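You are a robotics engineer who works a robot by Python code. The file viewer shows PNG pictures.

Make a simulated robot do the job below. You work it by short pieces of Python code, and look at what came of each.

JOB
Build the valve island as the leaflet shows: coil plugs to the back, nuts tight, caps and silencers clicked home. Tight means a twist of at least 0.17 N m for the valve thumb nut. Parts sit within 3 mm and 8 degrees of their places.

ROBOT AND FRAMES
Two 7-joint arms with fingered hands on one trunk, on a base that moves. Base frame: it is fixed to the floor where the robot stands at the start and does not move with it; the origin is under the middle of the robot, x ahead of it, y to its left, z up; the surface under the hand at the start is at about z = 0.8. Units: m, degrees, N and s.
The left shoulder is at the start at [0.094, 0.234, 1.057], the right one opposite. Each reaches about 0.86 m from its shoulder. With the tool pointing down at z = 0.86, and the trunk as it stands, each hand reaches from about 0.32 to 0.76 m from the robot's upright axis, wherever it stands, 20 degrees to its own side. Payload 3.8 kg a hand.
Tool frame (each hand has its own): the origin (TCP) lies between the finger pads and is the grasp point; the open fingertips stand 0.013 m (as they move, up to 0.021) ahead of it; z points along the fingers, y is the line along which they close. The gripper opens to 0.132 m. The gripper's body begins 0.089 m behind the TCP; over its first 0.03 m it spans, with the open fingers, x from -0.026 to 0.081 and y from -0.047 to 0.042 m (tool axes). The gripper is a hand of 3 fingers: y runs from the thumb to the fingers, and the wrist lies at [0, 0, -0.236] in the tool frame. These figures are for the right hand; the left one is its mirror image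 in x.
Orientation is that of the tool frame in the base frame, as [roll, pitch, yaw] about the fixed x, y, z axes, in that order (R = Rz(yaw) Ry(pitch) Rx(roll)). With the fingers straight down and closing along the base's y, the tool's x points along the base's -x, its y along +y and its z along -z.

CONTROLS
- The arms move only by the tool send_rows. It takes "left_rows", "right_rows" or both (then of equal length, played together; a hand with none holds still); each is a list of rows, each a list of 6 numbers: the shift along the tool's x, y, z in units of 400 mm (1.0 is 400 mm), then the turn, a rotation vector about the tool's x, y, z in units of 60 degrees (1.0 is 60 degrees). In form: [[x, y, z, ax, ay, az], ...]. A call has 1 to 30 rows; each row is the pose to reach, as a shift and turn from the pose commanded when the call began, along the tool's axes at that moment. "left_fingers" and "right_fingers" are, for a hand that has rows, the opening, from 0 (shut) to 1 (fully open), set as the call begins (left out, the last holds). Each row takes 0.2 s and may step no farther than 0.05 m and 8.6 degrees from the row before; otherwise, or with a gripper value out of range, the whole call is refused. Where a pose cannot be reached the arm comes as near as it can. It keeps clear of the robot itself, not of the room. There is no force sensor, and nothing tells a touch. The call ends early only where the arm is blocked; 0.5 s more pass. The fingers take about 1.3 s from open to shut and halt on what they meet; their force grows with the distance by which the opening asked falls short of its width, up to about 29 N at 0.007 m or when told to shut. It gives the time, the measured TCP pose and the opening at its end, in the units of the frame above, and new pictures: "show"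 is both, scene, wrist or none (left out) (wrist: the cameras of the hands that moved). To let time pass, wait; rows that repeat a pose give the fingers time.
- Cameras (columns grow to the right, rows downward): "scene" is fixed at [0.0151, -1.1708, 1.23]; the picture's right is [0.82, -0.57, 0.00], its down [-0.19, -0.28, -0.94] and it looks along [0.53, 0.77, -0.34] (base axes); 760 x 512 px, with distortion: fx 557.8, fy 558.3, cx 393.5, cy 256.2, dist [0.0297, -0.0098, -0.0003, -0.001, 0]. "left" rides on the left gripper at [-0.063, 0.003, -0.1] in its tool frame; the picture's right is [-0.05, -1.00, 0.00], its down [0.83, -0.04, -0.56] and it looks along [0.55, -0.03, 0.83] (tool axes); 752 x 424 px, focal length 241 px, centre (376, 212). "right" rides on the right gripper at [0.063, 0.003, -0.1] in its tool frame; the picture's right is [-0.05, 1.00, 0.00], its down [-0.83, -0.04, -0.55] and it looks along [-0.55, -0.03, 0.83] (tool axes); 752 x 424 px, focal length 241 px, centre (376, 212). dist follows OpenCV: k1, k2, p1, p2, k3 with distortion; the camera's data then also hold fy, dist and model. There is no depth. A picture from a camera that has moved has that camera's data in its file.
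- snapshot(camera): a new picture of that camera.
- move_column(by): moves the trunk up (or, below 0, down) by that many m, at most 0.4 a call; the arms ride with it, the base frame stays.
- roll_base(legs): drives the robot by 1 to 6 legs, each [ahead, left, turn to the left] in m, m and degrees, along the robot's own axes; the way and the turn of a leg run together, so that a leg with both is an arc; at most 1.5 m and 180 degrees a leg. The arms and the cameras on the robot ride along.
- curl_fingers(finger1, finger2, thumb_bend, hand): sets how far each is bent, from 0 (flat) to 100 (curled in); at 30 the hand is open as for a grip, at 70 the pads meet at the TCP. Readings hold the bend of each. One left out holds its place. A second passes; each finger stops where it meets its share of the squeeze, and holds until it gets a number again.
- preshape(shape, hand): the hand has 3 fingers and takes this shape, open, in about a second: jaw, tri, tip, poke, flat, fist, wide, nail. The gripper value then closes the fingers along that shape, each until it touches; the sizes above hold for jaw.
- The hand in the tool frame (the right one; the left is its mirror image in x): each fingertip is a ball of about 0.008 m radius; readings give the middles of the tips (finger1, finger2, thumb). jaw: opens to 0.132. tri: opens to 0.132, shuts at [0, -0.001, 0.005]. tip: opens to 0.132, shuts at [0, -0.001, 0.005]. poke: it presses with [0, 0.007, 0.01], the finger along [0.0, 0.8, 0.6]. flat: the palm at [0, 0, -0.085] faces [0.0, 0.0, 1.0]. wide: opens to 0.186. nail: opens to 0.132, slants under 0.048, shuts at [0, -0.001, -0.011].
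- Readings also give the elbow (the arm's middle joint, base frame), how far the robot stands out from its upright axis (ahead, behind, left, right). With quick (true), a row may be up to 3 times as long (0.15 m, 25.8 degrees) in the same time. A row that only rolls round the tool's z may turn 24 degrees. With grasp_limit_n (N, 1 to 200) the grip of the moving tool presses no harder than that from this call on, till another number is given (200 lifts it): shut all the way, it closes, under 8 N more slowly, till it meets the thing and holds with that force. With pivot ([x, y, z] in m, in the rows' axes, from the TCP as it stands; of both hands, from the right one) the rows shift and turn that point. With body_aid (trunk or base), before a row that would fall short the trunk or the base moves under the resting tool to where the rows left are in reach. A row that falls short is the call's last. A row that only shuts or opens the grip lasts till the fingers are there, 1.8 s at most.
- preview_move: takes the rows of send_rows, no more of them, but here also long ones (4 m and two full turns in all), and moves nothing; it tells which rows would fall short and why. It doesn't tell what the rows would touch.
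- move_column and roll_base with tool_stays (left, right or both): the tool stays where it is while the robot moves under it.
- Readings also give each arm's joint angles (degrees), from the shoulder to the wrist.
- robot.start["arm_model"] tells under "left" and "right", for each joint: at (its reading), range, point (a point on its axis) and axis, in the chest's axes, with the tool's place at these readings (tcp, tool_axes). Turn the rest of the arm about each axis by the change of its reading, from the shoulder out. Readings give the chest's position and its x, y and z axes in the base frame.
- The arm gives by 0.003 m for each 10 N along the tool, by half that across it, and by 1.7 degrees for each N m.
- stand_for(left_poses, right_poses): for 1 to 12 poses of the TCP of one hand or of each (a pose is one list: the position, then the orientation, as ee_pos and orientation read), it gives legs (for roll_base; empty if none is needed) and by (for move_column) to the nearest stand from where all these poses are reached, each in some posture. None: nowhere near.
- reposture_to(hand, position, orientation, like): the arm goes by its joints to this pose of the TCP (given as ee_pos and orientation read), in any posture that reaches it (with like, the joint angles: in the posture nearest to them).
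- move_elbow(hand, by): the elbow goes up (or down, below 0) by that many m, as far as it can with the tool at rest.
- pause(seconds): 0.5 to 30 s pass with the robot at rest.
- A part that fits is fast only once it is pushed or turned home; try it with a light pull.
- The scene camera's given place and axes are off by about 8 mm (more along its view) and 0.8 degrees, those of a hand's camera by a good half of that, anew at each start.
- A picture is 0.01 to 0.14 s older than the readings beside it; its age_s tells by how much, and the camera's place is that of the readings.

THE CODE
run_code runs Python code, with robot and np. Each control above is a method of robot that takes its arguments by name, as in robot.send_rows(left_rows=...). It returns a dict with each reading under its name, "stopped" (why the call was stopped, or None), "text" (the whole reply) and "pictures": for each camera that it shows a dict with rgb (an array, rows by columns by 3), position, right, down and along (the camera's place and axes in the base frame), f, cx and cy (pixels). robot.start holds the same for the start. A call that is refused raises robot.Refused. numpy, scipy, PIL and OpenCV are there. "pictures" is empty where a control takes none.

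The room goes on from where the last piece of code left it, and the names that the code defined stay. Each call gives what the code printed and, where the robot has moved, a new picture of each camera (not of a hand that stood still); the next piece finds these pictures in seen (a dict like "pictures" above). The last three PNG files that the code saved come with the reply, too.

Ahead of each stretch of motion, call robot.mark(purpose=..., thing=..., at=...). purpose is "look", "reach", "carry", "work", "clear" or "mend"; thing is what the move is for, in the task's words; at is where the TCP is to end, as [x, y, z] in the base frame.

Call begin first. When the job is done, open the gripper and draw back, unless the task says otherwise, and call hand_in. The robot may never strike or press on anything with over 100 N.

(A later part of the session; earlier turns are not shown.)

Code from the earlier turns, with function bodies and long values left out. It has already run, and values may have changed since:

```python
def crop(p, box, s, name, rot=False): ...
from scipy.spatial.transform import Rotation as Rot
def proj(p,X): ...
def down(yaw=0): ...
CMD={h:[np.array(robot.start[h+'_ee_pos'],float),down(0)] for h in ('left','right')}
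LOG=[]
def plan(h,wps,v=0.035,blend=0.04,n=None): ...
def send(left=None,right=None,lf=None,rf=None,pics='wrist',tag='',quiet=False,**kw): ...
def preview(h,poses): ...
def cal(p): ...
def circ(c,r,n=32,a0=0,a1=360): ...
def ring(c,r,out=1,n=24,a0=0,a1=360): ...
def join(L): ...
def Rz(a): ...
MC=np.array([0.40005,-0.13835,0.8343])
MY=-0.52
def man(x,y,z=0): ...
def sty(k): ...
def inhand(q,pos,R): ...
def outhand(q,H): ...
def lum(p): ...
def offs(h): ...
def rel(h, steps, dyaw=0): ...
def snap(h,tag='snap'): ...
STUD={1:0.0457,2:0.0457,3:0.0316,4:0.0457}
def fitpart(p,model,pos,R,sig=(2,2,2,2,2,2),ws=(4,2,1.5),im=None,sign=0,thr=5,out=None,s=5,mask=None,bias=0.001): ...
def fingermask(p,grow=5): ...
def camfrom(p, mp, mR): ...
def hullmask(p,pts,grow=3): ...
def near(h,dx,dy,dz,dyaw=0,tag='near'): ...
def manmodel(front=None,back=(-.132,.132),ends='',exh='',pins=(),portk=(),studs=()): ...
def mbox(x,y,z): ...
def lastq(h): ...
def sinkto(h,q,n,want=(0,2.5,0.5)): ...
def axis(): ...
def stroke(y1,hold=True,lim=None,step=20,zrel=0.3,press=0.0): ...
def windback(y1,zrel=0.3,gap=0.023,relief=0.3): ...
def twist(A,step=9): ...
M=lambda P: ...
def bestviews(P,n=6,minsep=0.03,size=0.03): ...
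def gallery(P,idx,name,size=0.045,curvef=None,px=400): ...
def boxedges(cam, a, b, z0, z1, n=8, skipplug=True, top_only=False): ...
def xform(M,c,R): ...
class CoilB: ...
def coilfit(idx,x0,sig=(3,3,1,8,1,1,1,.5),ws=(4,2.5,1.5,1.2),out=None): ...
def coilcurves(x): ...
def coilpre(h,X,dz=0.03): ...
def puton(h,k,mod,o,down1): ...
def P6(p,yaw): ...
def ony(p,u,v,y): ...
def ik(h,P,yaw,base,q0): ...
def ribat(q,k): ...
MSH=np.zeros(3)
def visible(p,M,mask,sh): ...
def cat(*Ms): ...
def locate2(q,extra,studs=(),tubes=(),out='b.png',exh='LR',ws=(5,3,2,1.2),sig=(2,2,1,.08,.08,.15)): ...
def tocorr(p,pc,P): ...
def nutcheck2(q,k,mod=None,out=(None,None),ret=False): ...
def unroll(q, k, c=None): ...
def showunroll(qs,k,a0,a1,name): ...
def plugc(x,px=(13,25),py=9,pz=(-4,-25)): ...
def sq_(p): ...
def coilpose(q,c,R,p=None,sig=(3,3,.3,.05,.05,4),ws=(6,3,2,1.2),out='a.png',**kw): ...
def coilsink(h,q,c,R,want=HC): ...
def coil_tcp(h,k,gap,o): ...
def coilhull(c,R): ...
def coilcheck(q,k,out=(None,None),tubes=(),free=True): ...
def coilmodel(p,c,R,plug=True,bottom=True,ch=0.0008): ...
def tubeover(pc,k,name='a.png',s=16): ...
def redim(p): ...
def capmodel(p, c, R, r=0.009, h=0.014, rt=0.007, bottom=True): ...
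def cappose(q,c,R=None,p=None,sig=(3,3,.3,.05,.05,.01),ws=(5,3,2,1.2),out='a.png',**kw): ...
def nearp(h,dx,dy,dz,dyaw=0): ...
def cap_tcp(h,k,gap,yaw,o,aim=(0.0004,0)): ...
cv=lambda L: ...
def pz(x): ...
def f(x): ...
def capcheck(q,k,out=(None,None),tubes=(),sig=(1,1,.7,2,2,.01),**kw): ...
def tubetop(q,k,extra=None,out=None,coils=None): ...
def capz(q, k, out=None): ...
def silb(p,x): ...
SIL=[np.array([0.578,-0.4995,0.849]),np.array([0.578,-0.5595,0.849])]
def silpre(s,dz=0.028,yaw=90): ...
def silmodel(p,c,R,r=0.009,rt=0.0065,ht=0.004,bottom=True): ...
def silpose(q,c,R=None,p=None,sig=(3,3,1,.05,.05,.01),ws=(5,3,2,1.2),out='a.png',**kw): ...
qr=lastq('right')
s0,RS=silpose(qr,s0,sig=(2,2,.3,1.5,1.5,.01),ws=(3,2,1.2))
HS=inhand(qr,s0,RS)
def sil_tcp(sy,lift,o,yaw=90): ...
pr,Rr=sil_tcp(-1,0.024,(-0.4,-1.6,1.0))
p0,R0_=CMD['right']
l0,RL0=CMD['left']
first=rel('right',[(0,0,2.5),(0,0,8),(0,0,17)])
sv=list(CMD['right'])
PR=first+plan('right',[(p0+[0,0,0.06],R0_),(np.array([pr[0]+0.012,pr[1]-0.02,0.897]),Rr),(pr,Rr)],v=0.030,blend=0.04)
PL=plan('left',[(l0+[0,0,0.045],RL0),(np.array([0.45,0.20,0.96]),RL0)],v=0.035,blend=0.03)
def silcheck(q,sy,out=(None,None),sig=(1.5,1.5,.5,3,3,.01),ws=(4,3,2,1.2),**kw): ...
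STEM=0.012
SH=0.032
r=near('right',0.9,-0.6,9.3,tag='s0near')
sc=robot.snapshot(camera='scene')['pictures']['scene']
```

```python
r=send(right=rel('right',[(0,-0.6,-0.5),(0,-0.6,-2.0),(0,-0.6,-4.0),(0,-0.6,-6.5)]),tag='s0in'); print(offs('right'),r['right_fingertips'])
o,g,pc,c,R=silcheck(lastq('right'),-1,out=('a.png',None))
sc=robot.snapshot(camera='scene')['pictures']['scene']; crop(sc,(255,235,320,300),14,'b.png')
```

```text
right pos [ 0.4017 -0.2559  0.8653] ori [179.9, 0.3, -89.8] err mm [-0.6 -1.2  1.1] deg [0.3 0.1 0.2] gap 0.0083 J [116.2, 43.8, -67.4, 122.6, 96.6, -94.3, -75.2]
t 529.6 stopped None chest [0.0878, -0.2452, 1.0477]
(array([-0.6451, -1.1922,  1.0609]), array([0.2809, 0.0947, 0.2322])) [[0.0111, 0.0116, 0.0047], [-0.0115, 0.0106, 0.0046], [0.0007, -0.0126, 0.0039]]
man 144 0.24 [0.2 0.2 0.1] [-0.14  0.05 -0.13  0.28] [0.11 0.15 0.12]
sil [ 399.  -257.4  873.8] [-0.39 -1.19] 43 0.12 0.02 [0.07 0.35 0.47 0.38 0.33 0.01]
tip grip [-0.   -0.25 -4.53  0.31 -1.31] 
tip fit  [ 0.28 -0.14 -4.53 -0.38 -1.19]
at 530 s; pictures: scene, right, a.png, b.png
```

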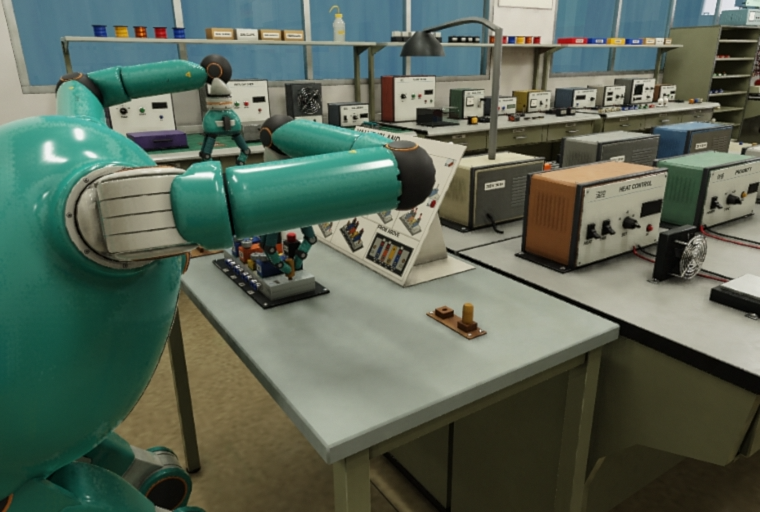

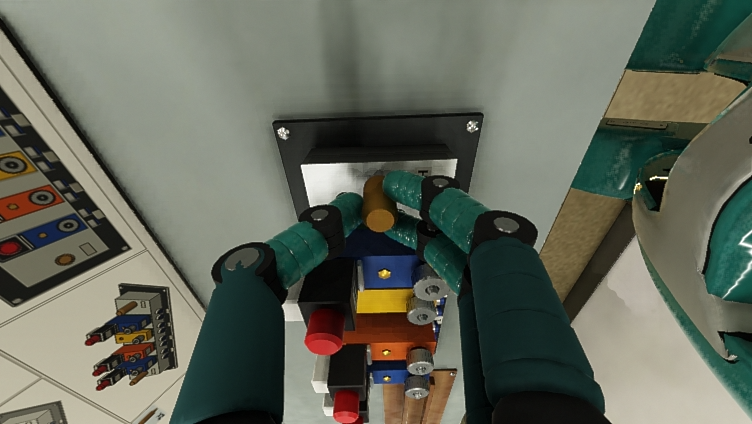

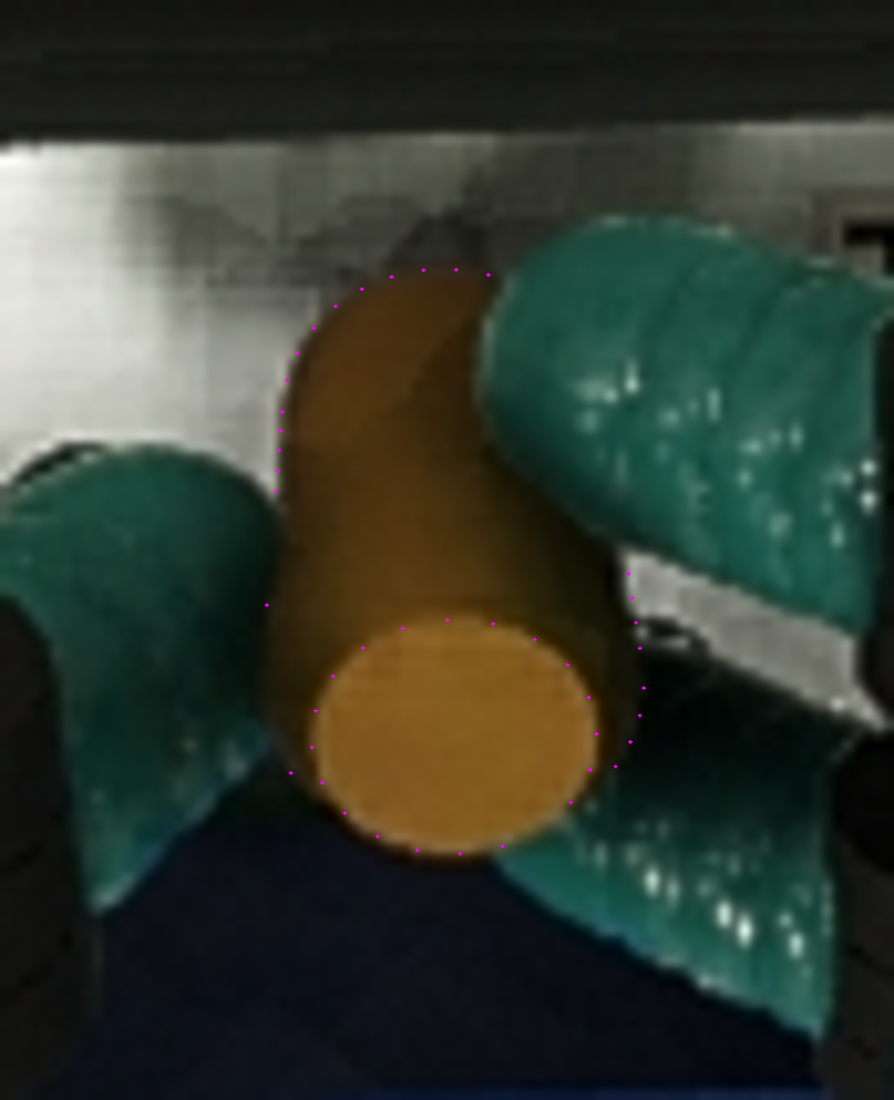

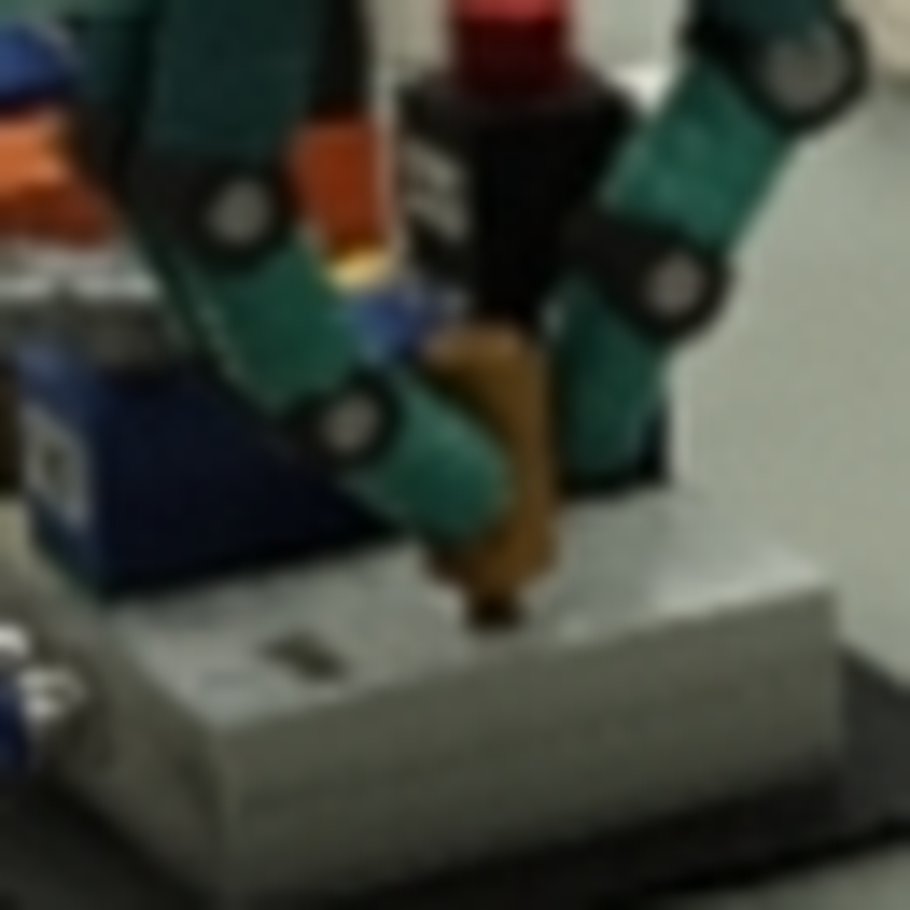

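```python
robot.mark(purpose='work',thing='press the silencer home in the right EXH hole',at=[0.402,-0.256,0.857])
r=send(right=rel('right',[(-0.1,0.4,-z) for z in (2,4.5,7,9.3,11.3,12.8,12.8)]),rf=0.0,grasp_limit_n=14,tag='s0press'); print(offs('right'),r['right_fingertips'])
o,g,pc,c,R=silcheck(lastq('right'),-1,out=(None,None),sig=(1.5,1.5,1.5,3,3,.01))
def silz(q,sy,out=None):
    p=cal(q); c=man(0,sy*.118,SH); hull=np.vstack([c+circ((0,0,z),.0095,16)[0] for z in (0.003,-SH)])
    p,pc,mp=locate2(q,hullmask(p,hull),out=None)
    c,R=silpose(q,c,Rz(0),p=pc,sig=(.5,.03,5,.05,.05,.01),ws=(5,3,2,1.2),out=out)
    z=(c[2]-SH-man(0,0,0)[2])*1000; print('shoulder above manifold',round(z,2)); return z
silz(lastq('right'),-1,'a.png')
sc=robot.snapshot(camera='scene')['pictures']['scene']; crop(sc,(255,235,320,300),14,'b.png')
```

```text
right pos [ 0.4019 -0.2549  0.8555] ori [180.0, 0.4, -89.8] err mm [-0.3 -0.6  4.1] deg [0.4 0.  0.2] gap 0.0082 J [115.3, 43.5, -68.0, 122.7, 95.2, -93.8, -75.1]
t 531.1 stopped None chest [0.0874, -0.2454, 1.0477]
(array([-0.2791, -0.6369,  4.8799]), array([ 0.4072, -0.0186,  0.1925])) [[0.0122, 0.0111, 0.0057], [-0.0119, 0.0099, 0.0044], [0.0007, -0.0126, 0.0039]]
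man 144 0.21 [ 0.5 -0.   0.1] [-0.12  0.02  0.03  0.27] [0.1  0.13 0.1 ]
sil [ 399.  -256.1  865.7] [-0.08 -0.16] 44 0.17 0.06 [0.08 0.82 1.12 0.54 0.36 0.01]
tip grip [  0.07   0.61 -13.09   0.19  -1.44] 
tip fit  [  0.05   0.34 -12.56  -0.08  -0.16]
man 144 0.21 [ 0.5 -0.   0.1] [-0.12  0.02  0.03  0.27] [0.1  0.13 0.1 ]
sil [ 398.9 -256.3  866.1] [ 0. -0.] 45 0.15 0.04 [0.06 0.03 0.13 0.05 0.05 0.01]
shoulder above manifold -0.22
at 531 s; pictures: scene, right, a.png, b.png
```

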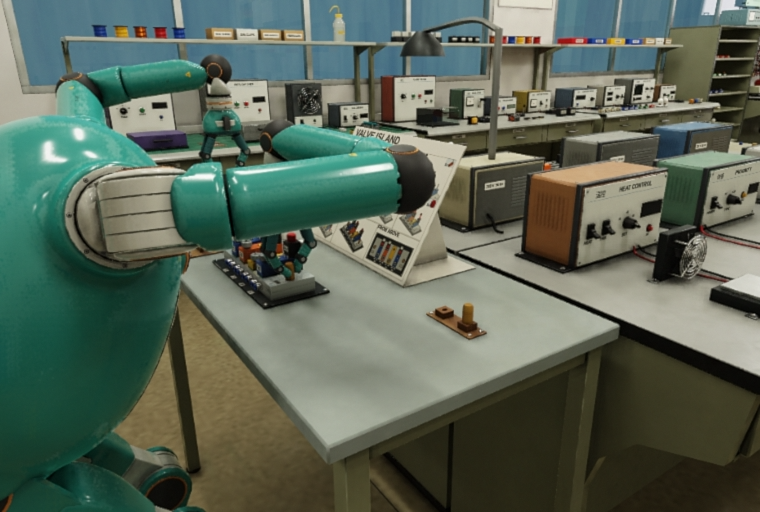

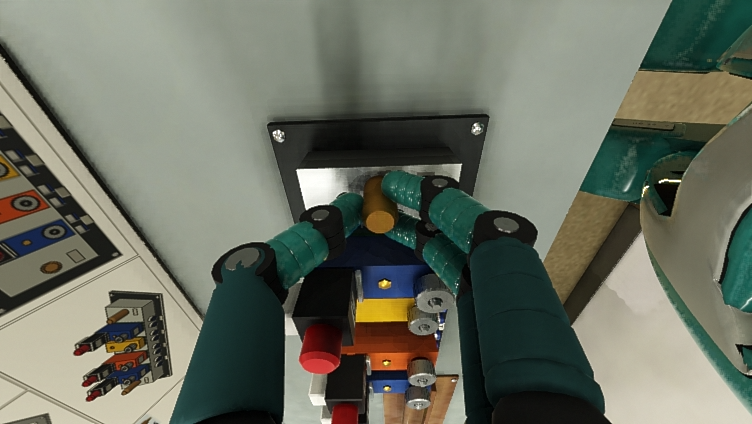

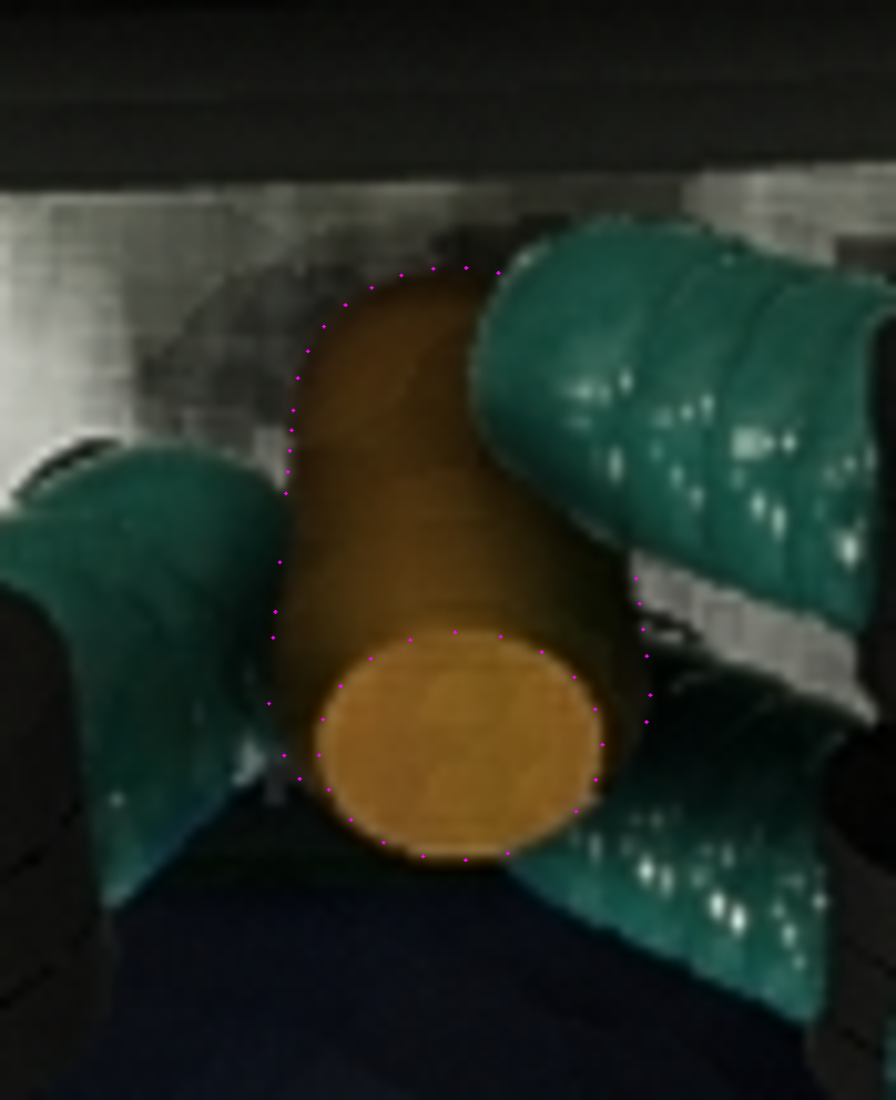

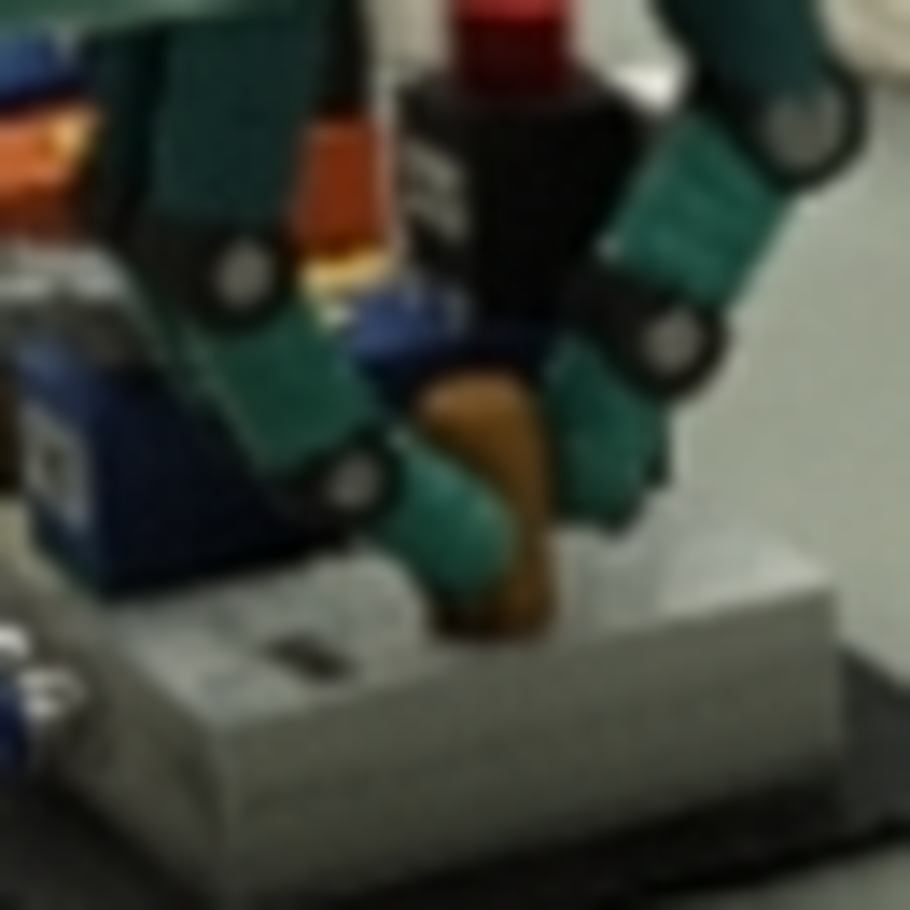

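```python
robot.mark(purpose='work',thing='light pull on the silencer in the right EXH hole',at=[0.402,-0.256,0.859])
r=send(right=rel('right',[(0,0,2.8),(0,0,5.2),(0,0,6.9),(0,0,7.8),(0,0,8.2)]),rf=0.0,grasp_limit_n=4,tag='s0pull'); print(offs('right'),r['right_fingertips'])
o,g,pc,c,R=silcheck(lastq('right'),-1,out=(None,None),sig=(1.5,1.5,1.5,3,3,.01)); silz(lastq('right'),-1,'a.png')
```

```text
right pos [ 0.4026 -0.2551  0.8602] ori [179.8, 0.3, -89.8] err mm [ 0.4 -0.8  0.6] deg [0.3 0.2 0.2] gap 0.0089 J [115.5, 43.6, -67.8, 122.6, 95.7, -94.1, -75.2]
t 532.3 stopped None chest [0.0881, -0.2452, 1.0476]
(array([ 0.2965, -1.1744, -0.003 ]), array([0.2539, 0.1701, 0.1911])) [[0.012, 0.0121, 0.0059], [-0.0126, 0.012, 0.005], [0.0002, -0.0138, 0.0043]]
man 152 0.23 [1.2 0.3 1.1] [-0.11  0.01 -0.06  0.16] [0.09 0.13 0.1 ]
sil [ 399.  -256.8  866.8] [ 0.1  -0.64] 45 0.15 -0.08 [0.08 0.78 1.09 0.49 0.34 0.01]
tip grip [  0.2    0.38 -10.94   0.39  -1.27] 
tip fit  [ -0.08   0.03 -11.52   0.1   -0.64]
man 152 0.23 [1.2 0.3 1.1] [-0.11  0.01 -0.06  0.16] [0.09 0.13 0.1 ]
sil [ 398.9 -256.3  866.2] [ 0.01 -0.01] 47 0.21 -0.04 [0.06 0.03 0.14 0.05 0.05 0.01]
shoulder above manifold -0.1
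at 532 s; pictures: scene, a.png
```

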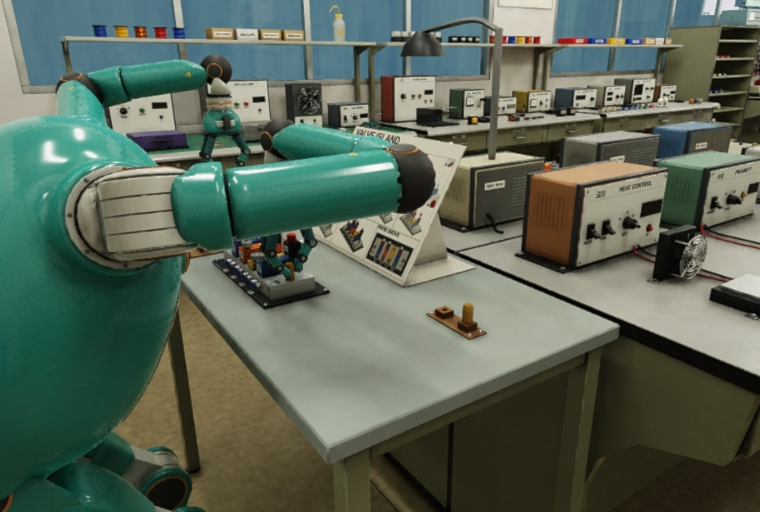

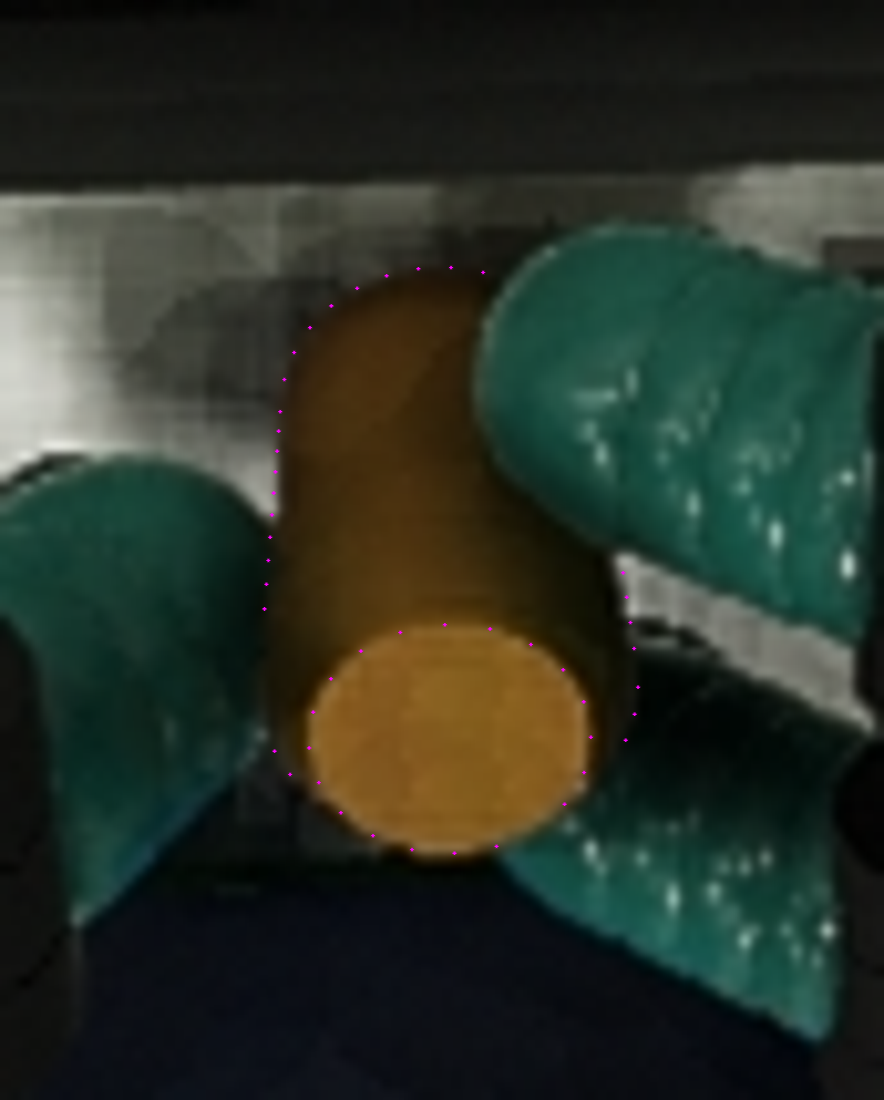

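```python
robot.mark(purpose='clear',thing='silencer in the right EXH hole',at=[0.402,-0.256,0.895])
r=send(right=[tuple(CMD['right'])],rf=0.035,tag='s0rel',quiet=True); silz(lastq('right'),-1,'b.png')
pr,Rr=silpre(SIL[1],dz=0.026); p0,R0_=CMD['right']; pr=pr+[0,0.0008,0]
robot.mark(purpose='reach',thing='second silencer',at=[float(pr[0]),float(pr[1]),0.840])
PR=plan('right',[(p0+[0,-0.002,0.042],R0_),(np.array([pr[0]-0.01,pr[1]+0.015,0.90]),Rr),(pr,Rr)],v=0.034,blend=0.025)
r=send(right=PR,tag='s1pre'); print(offs('right'))
qr=lastq('right'); s1,RS=silpose(qr,SIL[1],sig=(3,3,.3,.05,.05,.01)); print(inhand(qr,s1,RS)[0]*1000)
```

```text
man 151 0.27 [0.3 0.8 0.5] [-0.09  0.03  0.09  0.41] [0.1  0.15 0.12]
sil [ 398.9 -256.3  866.1] [ 0. -0.] 66 0.15 -0.04 [0.05 0.03 0.13 0.05 0.05 0.01]
shoulder above manifold -0.21
right pos [ 0.581  -0.5609  0.8647] ori [179.9, 0.3, -89.7] err mm [ 0.9 -3.1 -0.5] deg [0.3 0.1 0.3] gap 0.0353 J [100.6, 80.8, -61.4, 96.9, 95.8, -93.9, -139.4]
t 537.3 stopped None chest [0.0879, -0.2452, 1.0467]
(array([ 0.2875, -2.1674, -0.6776]), array([0.2683, 0.1438, 0.2897]))
sil [ 577.7 -560.1  847.9] [-0.   -0.01] 65 0.13 -0.11 [0.05 0.19 0.32 0.05 0.05 0.01]
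[ 0.266   2.2018 17.1163]
at 537 s; pictures: scene, right, b.png, a.png
```

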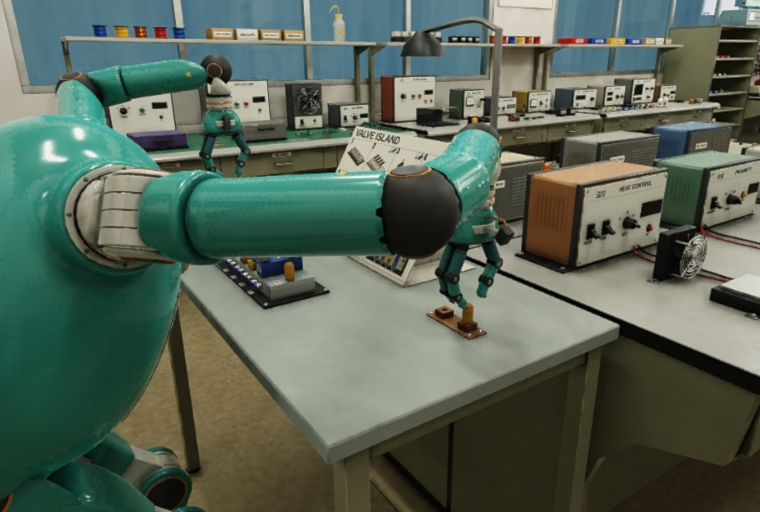

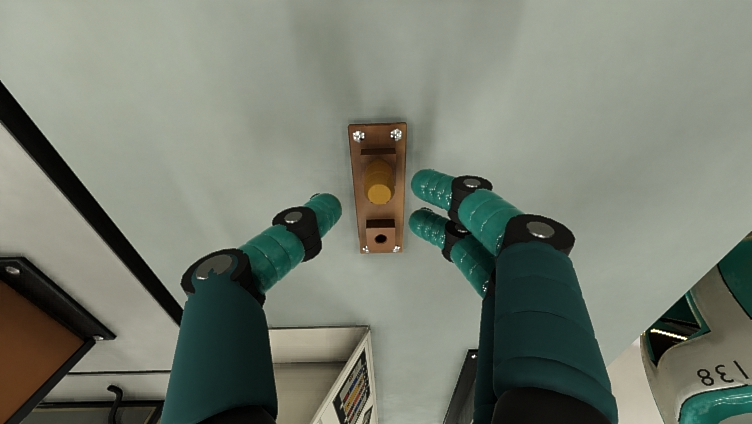

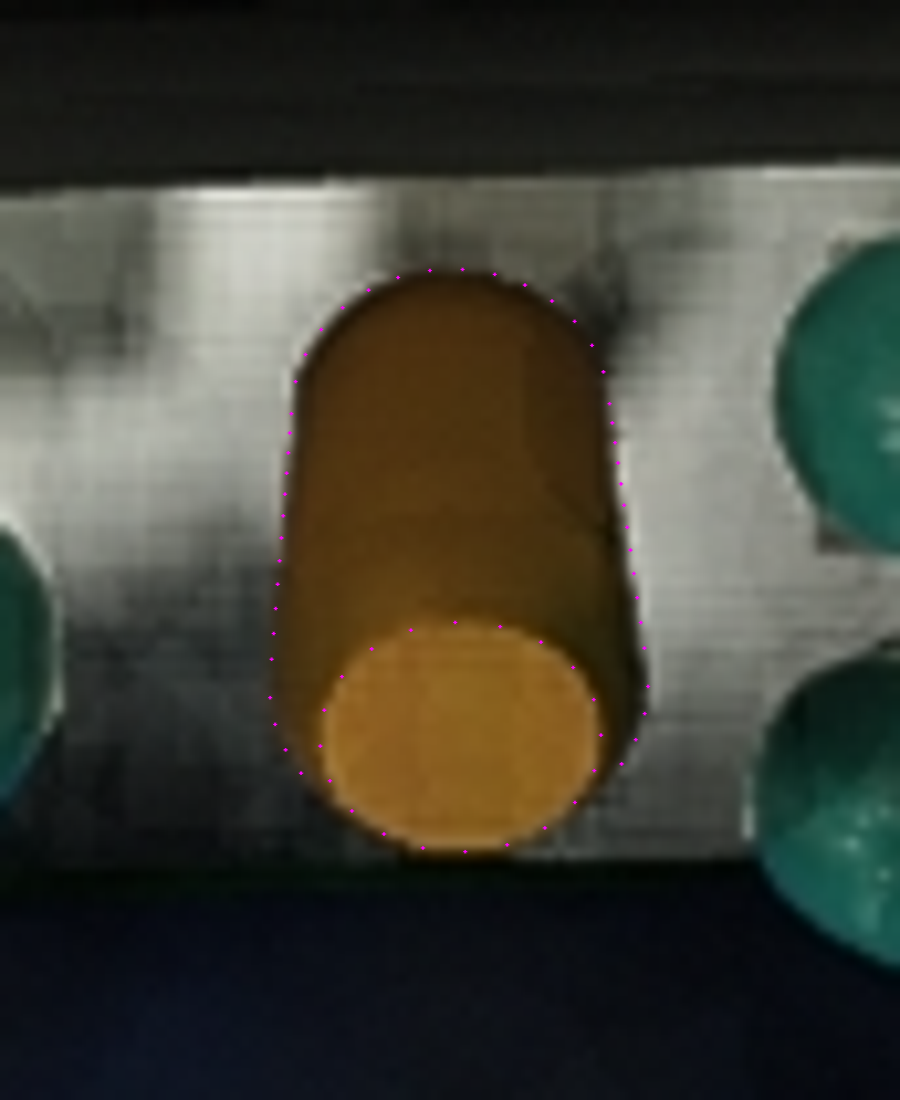

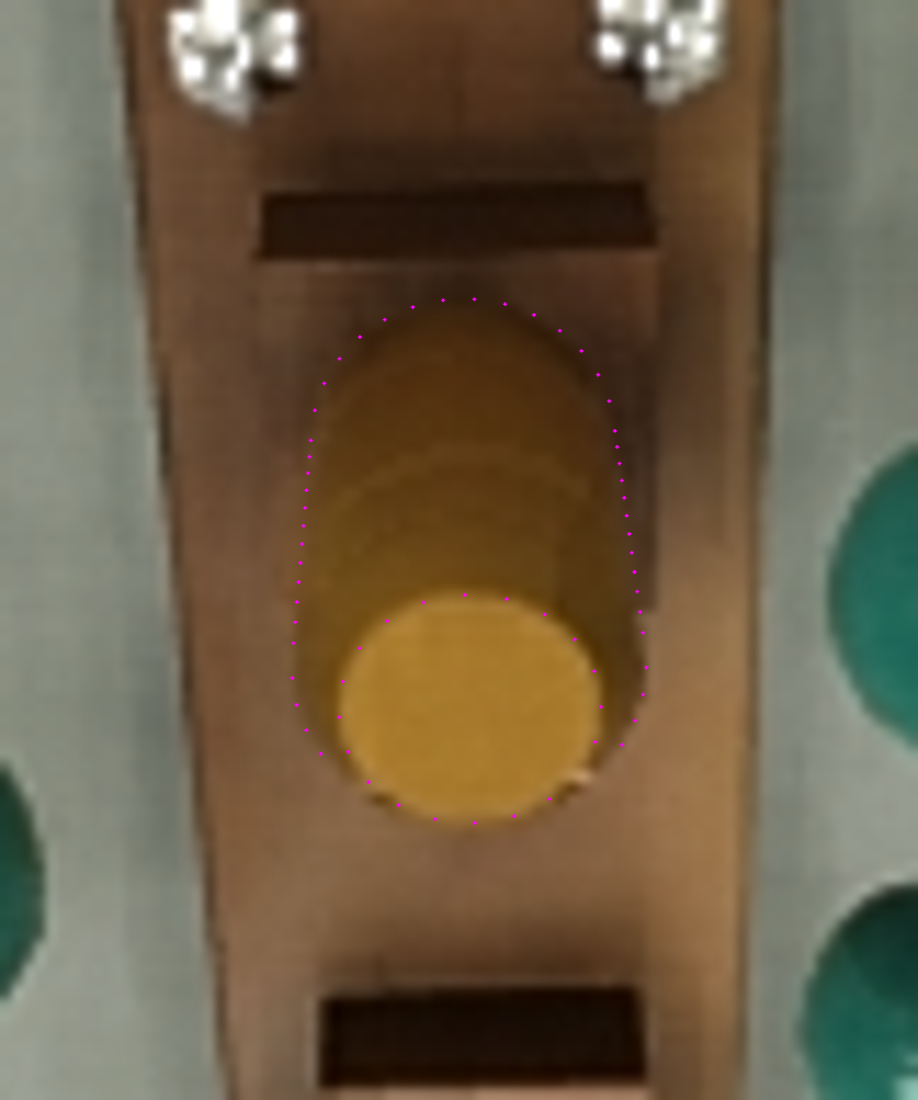

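```python
r=send(right=sinkto('right',qr,s1,(0,2.0,-9)),tag='s1at'); print(offs('right'))
qr=lastq('right'); s1,RS=silpose(qr,s1,sig=(3,3,.3,.05,.05,.01),out=None); print(inhand(qr,s1,RS)[0]*1000)
pr,Rr=sil_tcp(1,0.024,(-0.4,-1.6,1.0)); p0,R0_=CMD['right']
PP=plan('right',[(p0+[0,0,0.07],R0_),(np.array([0.47,-0.30,0.965]),Rr),(np.array([0.41,-0.06,0.965]),Rr),(np.array([pr[0],pr[1],0.96]),Rr),(pr,Rr),(pr-[0,0,0.032],Rr)],v=0.04,blend=0.02)
preview('right',PP); print(len(PP),pr)
q0=r['right_joint angles']
for z in (0.965,0.88,0.85): print(ik('right',np.array([pr[0],pr[1],z]),90,(0.0406,-0.2466),[131.7,22,-67,89,101,-98,-81]))
```

```text
right pos [ 0.5788 -0.5585  0.8412] ori [179.9, 0.3, -89.7] err mm [-1.1 -0.4  2.1] deg [0.3 0.1 0.3] gap 0.0353 J [97.9, 80.4, -61.9, 97.8, 94.1, -91.0, -139.0]
t 538.4 stopped None chest [0.088, -0.2452, 1.0467]
(array([-0.8664, -0.1829,  1.3537]), array([0.2708, 0.0643, 0.3065]))
sil [ 577.9 -558.4  847.8] [-0.02 -0.01] 66 0.22 0.05 [0.05 0.22 0.32 0.05 0.06 0.01]
[ 0.5624  1.0044 -6.9933]
every row is in reach
right fingertips at the last pose, as now bent (base frame): [[0.377, -0.031, 0.844], [0.378, -0.007, 0.844], [0.429, -0.019, 0.845]]
24 [ 0.4036 -0.0175  0.88  ]
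(array([140.,   4., -67.,  66., 102., -99., -86.]), 0.0)
(array([132.,   3., -72.,  72.,  97., -93., -83.]), 0.0)
(array([129.,   2., -74.,  72.,  94., -90., -83.]), 0.0)
at 538 s; pictures: scene, right
```

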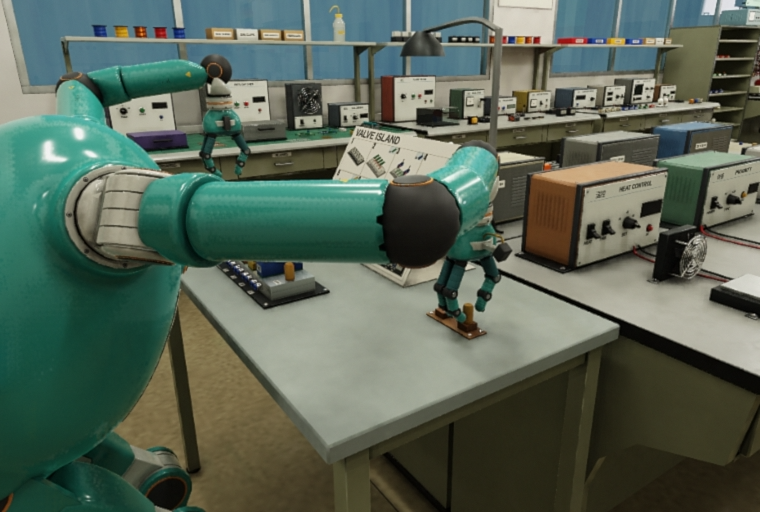

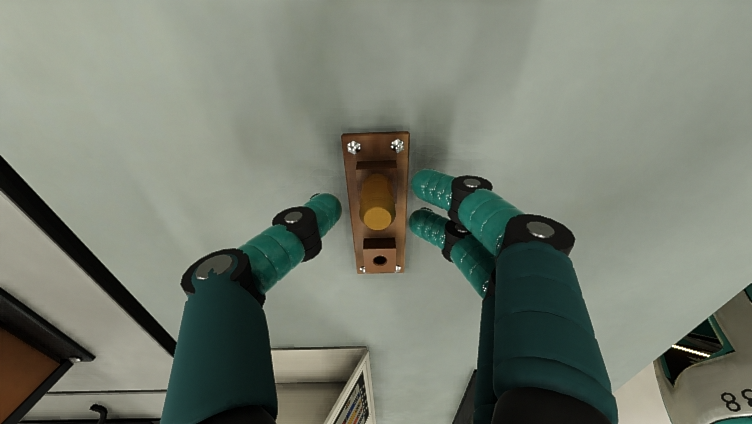

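```python
r=send(right=rel('right',[(0.5,-0.35,-0.9),(0.6,-0.4,-1.1),(0.6,-0.4,-1.1)]),rf=0.0,grasp_limit_n=10,tag='s1grip'); print(offs('right'))
qr=lastq('right'); s1,RS=silpose(qr,s1,sig=(2,2,.3,1.5,1.5,.01),ws=(3,2,1.2)); print(inhand(qr,s1,RS)[0]*1000,r['right_fingertips'])
```

```text
right pos [ 0.5802 -0.5593  0.839 ] ori [179.9, 0.3, -89.7] err mm [-0.3 -0.8  1. ] deg [0.3 0.1 0.3] gap 0.0127 J [97.7, 80.3, -62.0, 97.6, 94.0, -90.8, -139.1]
t 539.5 stopped None chest [0.088, -0.2452, 1.0467]
(array([-0.5421, -0.4434,  0.2105]), array([0.2786, 0.1038, 0.2718]))
sil [ 577.6 -559.   847.8] [ 0.01 -0.15] 49 0.14 0.02 [0.08 0.23 0.3  0.35 0.32 0.01]
[ 0.299   1.835  -8.9323] [[0.0119, 0.0143, 0.0065], [-0.0115, 0.0131, 0.0051], [0.0001, -0.0147, 0.0028]]
at 539 s; pictures: scene, right, a.png
```

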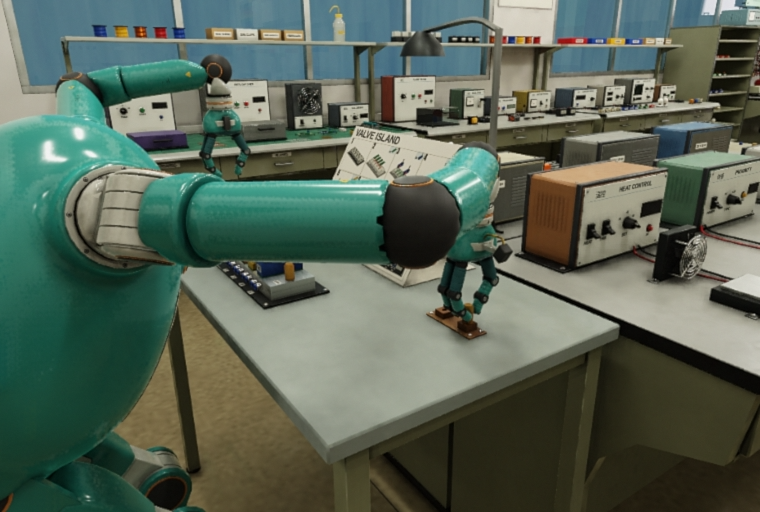

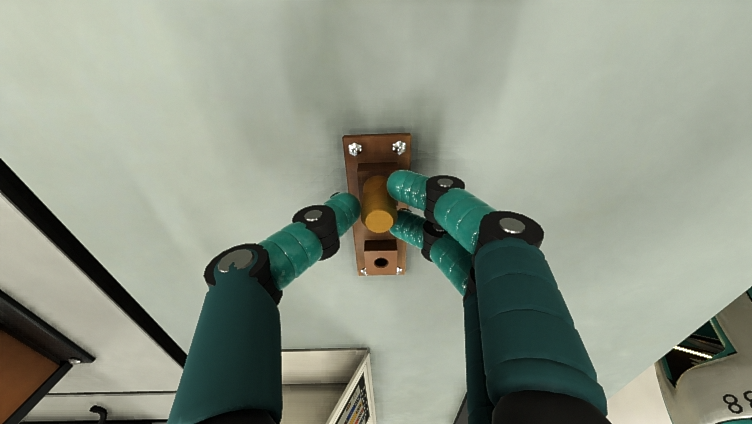

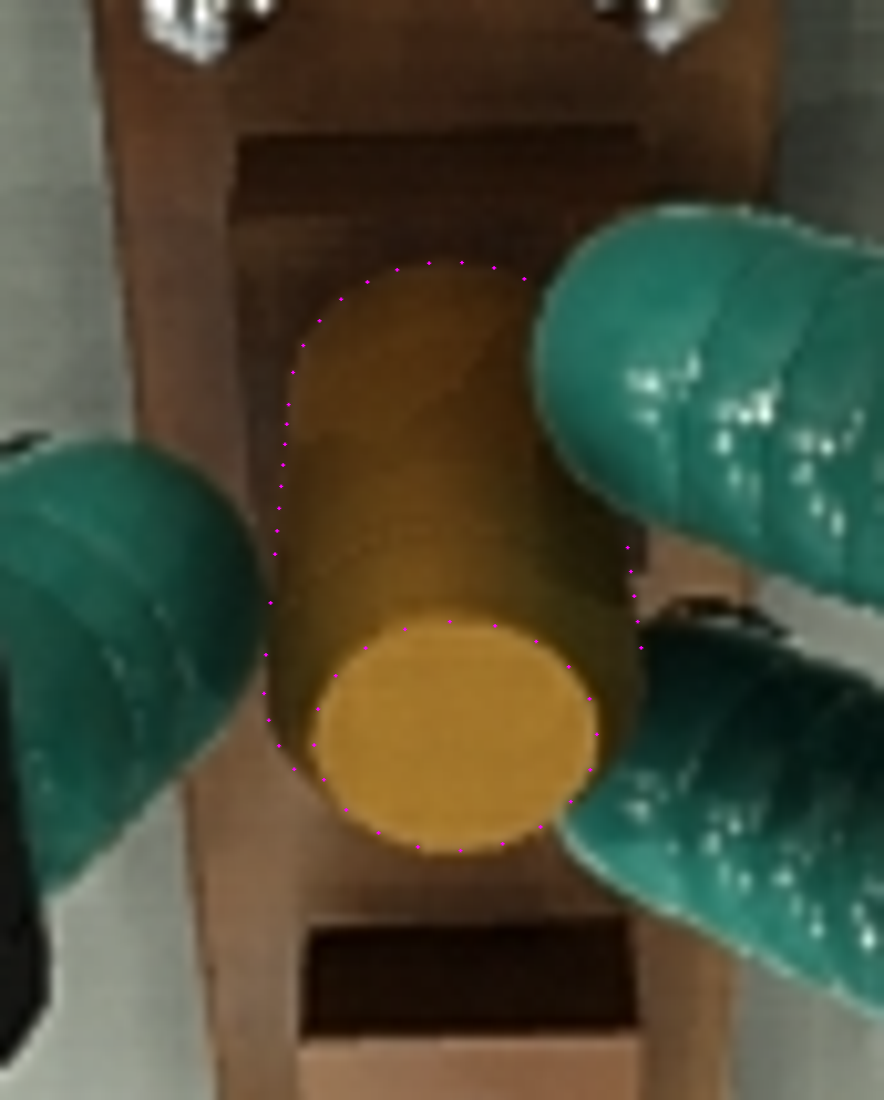

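```python
q=snap('right','s1hold'); print(q['rd']['right_finger_gap'],q['rd']['time_s'])
HS=inhand(qr,s1,RS)
pr,Rr=sil_tcp(1,0.023,(-0.4,-1.6,1.0)); p0,R0_=CMD['right']
first=rel('right',[(0,0,0.3),(0,0,2.5),(0,0,8),(0,0,17)])
sv=list(CMD['right']); CMD['right']=list(first[-1])
PR=first+plan('right',[(p0+[0,0,0.065],R0_),(np.array([0.465,-0.31,0.963]),Rr),(np.array([0.412,-0.075,0.963]),Rr),(np.array([pr[0],pr[1],0.958]),Rr),(pr,Rr)],v=0.036,blend=0.025); CMD['right']=sv
print(len(PR))
for a in PR[-12:]: print(np.round(a[0],3))
robot.mark(purpose='carry',thing='silencer to the left EXH hole',at=[float(pr[0]),float(pr[1]),0.857])
r=send(right=PR,tag='s1pre2'); print(offs('right'),r['right_fingertips'])
o,g,pc,c,R=silcheck(lastq('right'),1,out=('a.png','b.png'))
```

```text
0.0127 539.5
28
[ 0.441 -0.202  0.963]
[ 0.433 -0.167  0.963]
[ 0.425 -0.133  0.963]
[ 0.417 -0.098  0.963]
[ 0.41  -0.064  0.962]
[ 0.405 -0.029  0.956]
[ 0.403 -0.018  0.929]
[ 0.403 -0.018  0.907]
[ 0.403 -0.018  0.893]
[ 0.403 -0.018  0.885]
[ 0.403 -0.018  0.881]
[ 0.403 -0.018  0.879]
right pos [ 0.4027 -0.0189  0.881 ] ori [179.9, -0.1, -89.8] err mm [-0.7 -0.4  1.6] deg [-0.1  0.1  0.2] gap 0.0099 J [134.5, 4.8, -75.6, 73.0, 100.6, -89.7, -82.9]
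t 545.4 stopped None chest [0.0896, -0.2459, 1.0465]
(array([ 0.2608, -1.2073,  1.2651]), array([-0.0684,  0.0351,  0.1792])) [[0.0126, 0.0112, 0.005], [-0.0126, 0.0118, 0.0046], [-0.0005, -0.014, 0.0027]]
Traceback (most recent call last):
  File "code242", line 11, in <module>
    o,g,pc,c,R=silcheck(lastq('right'),1,out=('a.png','b.png'))
               ~~~~~~~~^^^^^^^^^^^^^^^^^^^^^^^^^^^^^^^^^^^^^^^^
  File "code233", line 16, in silcheck
    p,pc,mp=locate2(q,hullmask(p,hull),out=out[1],**kw)
            ~~~~~~~^^^^^^^^^^^^^^^^^^^^^^^^^^^^^^^^^^^^
  File "code161", line 18, in locate2
    mp,mR,info=fitpart(p,M,MC+MSH,Rz(MY),sig=sig,ws=ws,im=lum(p),mask=fm,bias=0.3,out=out); print('man',info['n'],info['med'],np.round((mp-MC)*1000,1),info['dx'][3:],info['sd'][:3])
               ~~~~~~~^^^^^^^^^^^^^^^^^^^^^^^^^^^^^^^^^^^^^^^^^^^^^^^^^^^^^^^^^^^^^^^^^^^^
  File "code39", line 18, in fitpart
    a=proj(p,q+Rq.apply(P))[ok]; lo=np.maximum(a.min(0)-25,0).astype(int); hi=np.minimum(a.max(0)+25,[p['rgb'].shape[1],p['rgb'].shape[0]]).astype(int)
                                               ~~~~~^^^
ValueError: zero-size array to reduction operation minimum which has no identity
at 545 s; pictures: scene, right
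```

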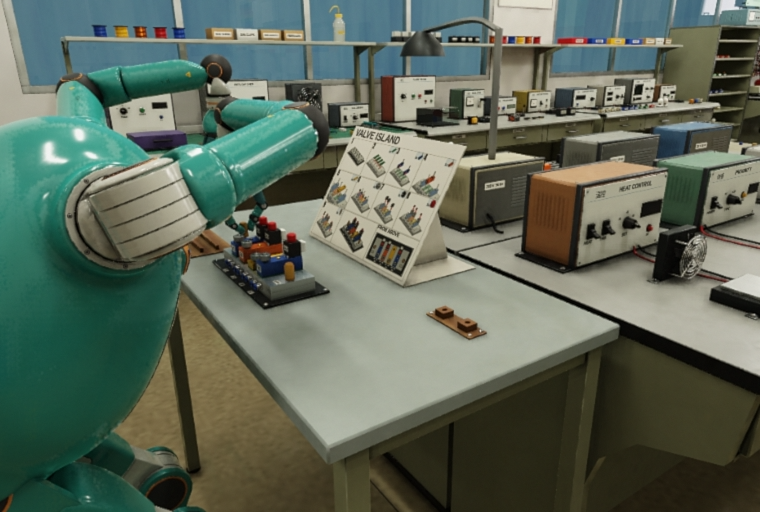

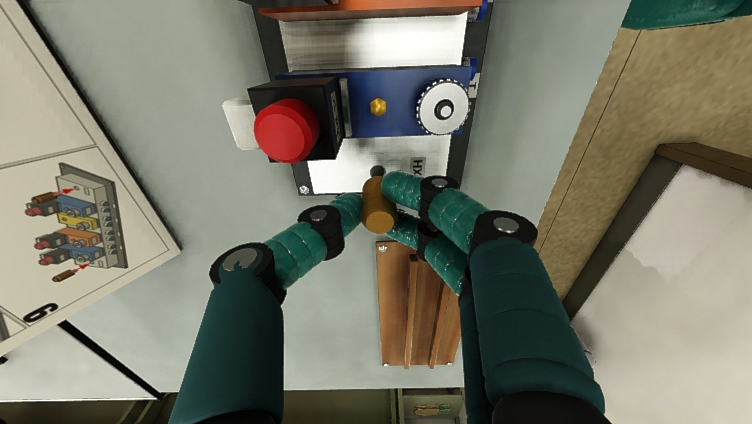

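```python
_locate2=locate2
def locateL(q,extra,out='b.png',ws=(5,3,2,1.2),sig=(2,2,1,.08,.08,.15),**kw):
    p=cal(q); fm=fingermask(p,3)|extra; ps=dict(p); ps['position']=p['position']-MSH
    m=np.zeros_like(fm); y=sty(1)
    for b in (mbox((-.042,.042),(y-.014,y+.014),(0,.029)),mbox((-.039,-.017),(y-.011,y+.011),(.029,.043)),mbox((.014,.056),(y-.014,y+.014),(.029,.059)),mbox((.019,.037),(y-.009,y+.009),(.059,.074))): m|=hullmask(ps,b,3)
    M=visible(p,manmodel(front=[(.043,.132)],back=(.043,.132),ends='L',exh='L'),m|fm,MSH)
    L=ring((-.028,y,STUD[1]-.003),.00965,1,24)+ring((-.028,y,STUD[1]),.002,1,10)
    M=cat(M,visible(p,join(L),fm,MSH))
    mp,mR,info=fitpart(p,M,MC+MSH,Rz(MY),sig=sig,ws=ws,im=lum(p),mask=fm,bias=0.3,out=out); print('man',info['n'],info['med'],np.round((mp-MC)*1000,1),info['dx'][3:],info['sd'][:3])
    return p,camfrom(p,mp,mR),mp
locate2=locateL
o,g,pc,c,R=silcheck(lastq('right'),1,out=('a.png','b.png'))
ql=snap('left','watch'); u=proj(cal(ql),man(0,.118,.02)); crop(ql,(int(u[0])-35,int(u[1])-35,int(u[0])+35,int(u[1])+35),13,'c.png',rot=True)
```

```text
man 65 0.14 [0.4 0.  1.2] [-0.04 -0.01  0.    0.02] [0.14 0.1  0.34]
sil [400.5 -19.5 889. ] [-1.35  0.23] 39 0.13 0.09 [0.08 0.37 0.49 0.42 0.34 0.01]
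tip grip [-0.19  0.3  10.66 -0.15  0.06] 
tip fit  [ 0.42  0.7  10.75 -1.35  0.21]
at 545 s; pictures: b.png, a.png, c.png
```

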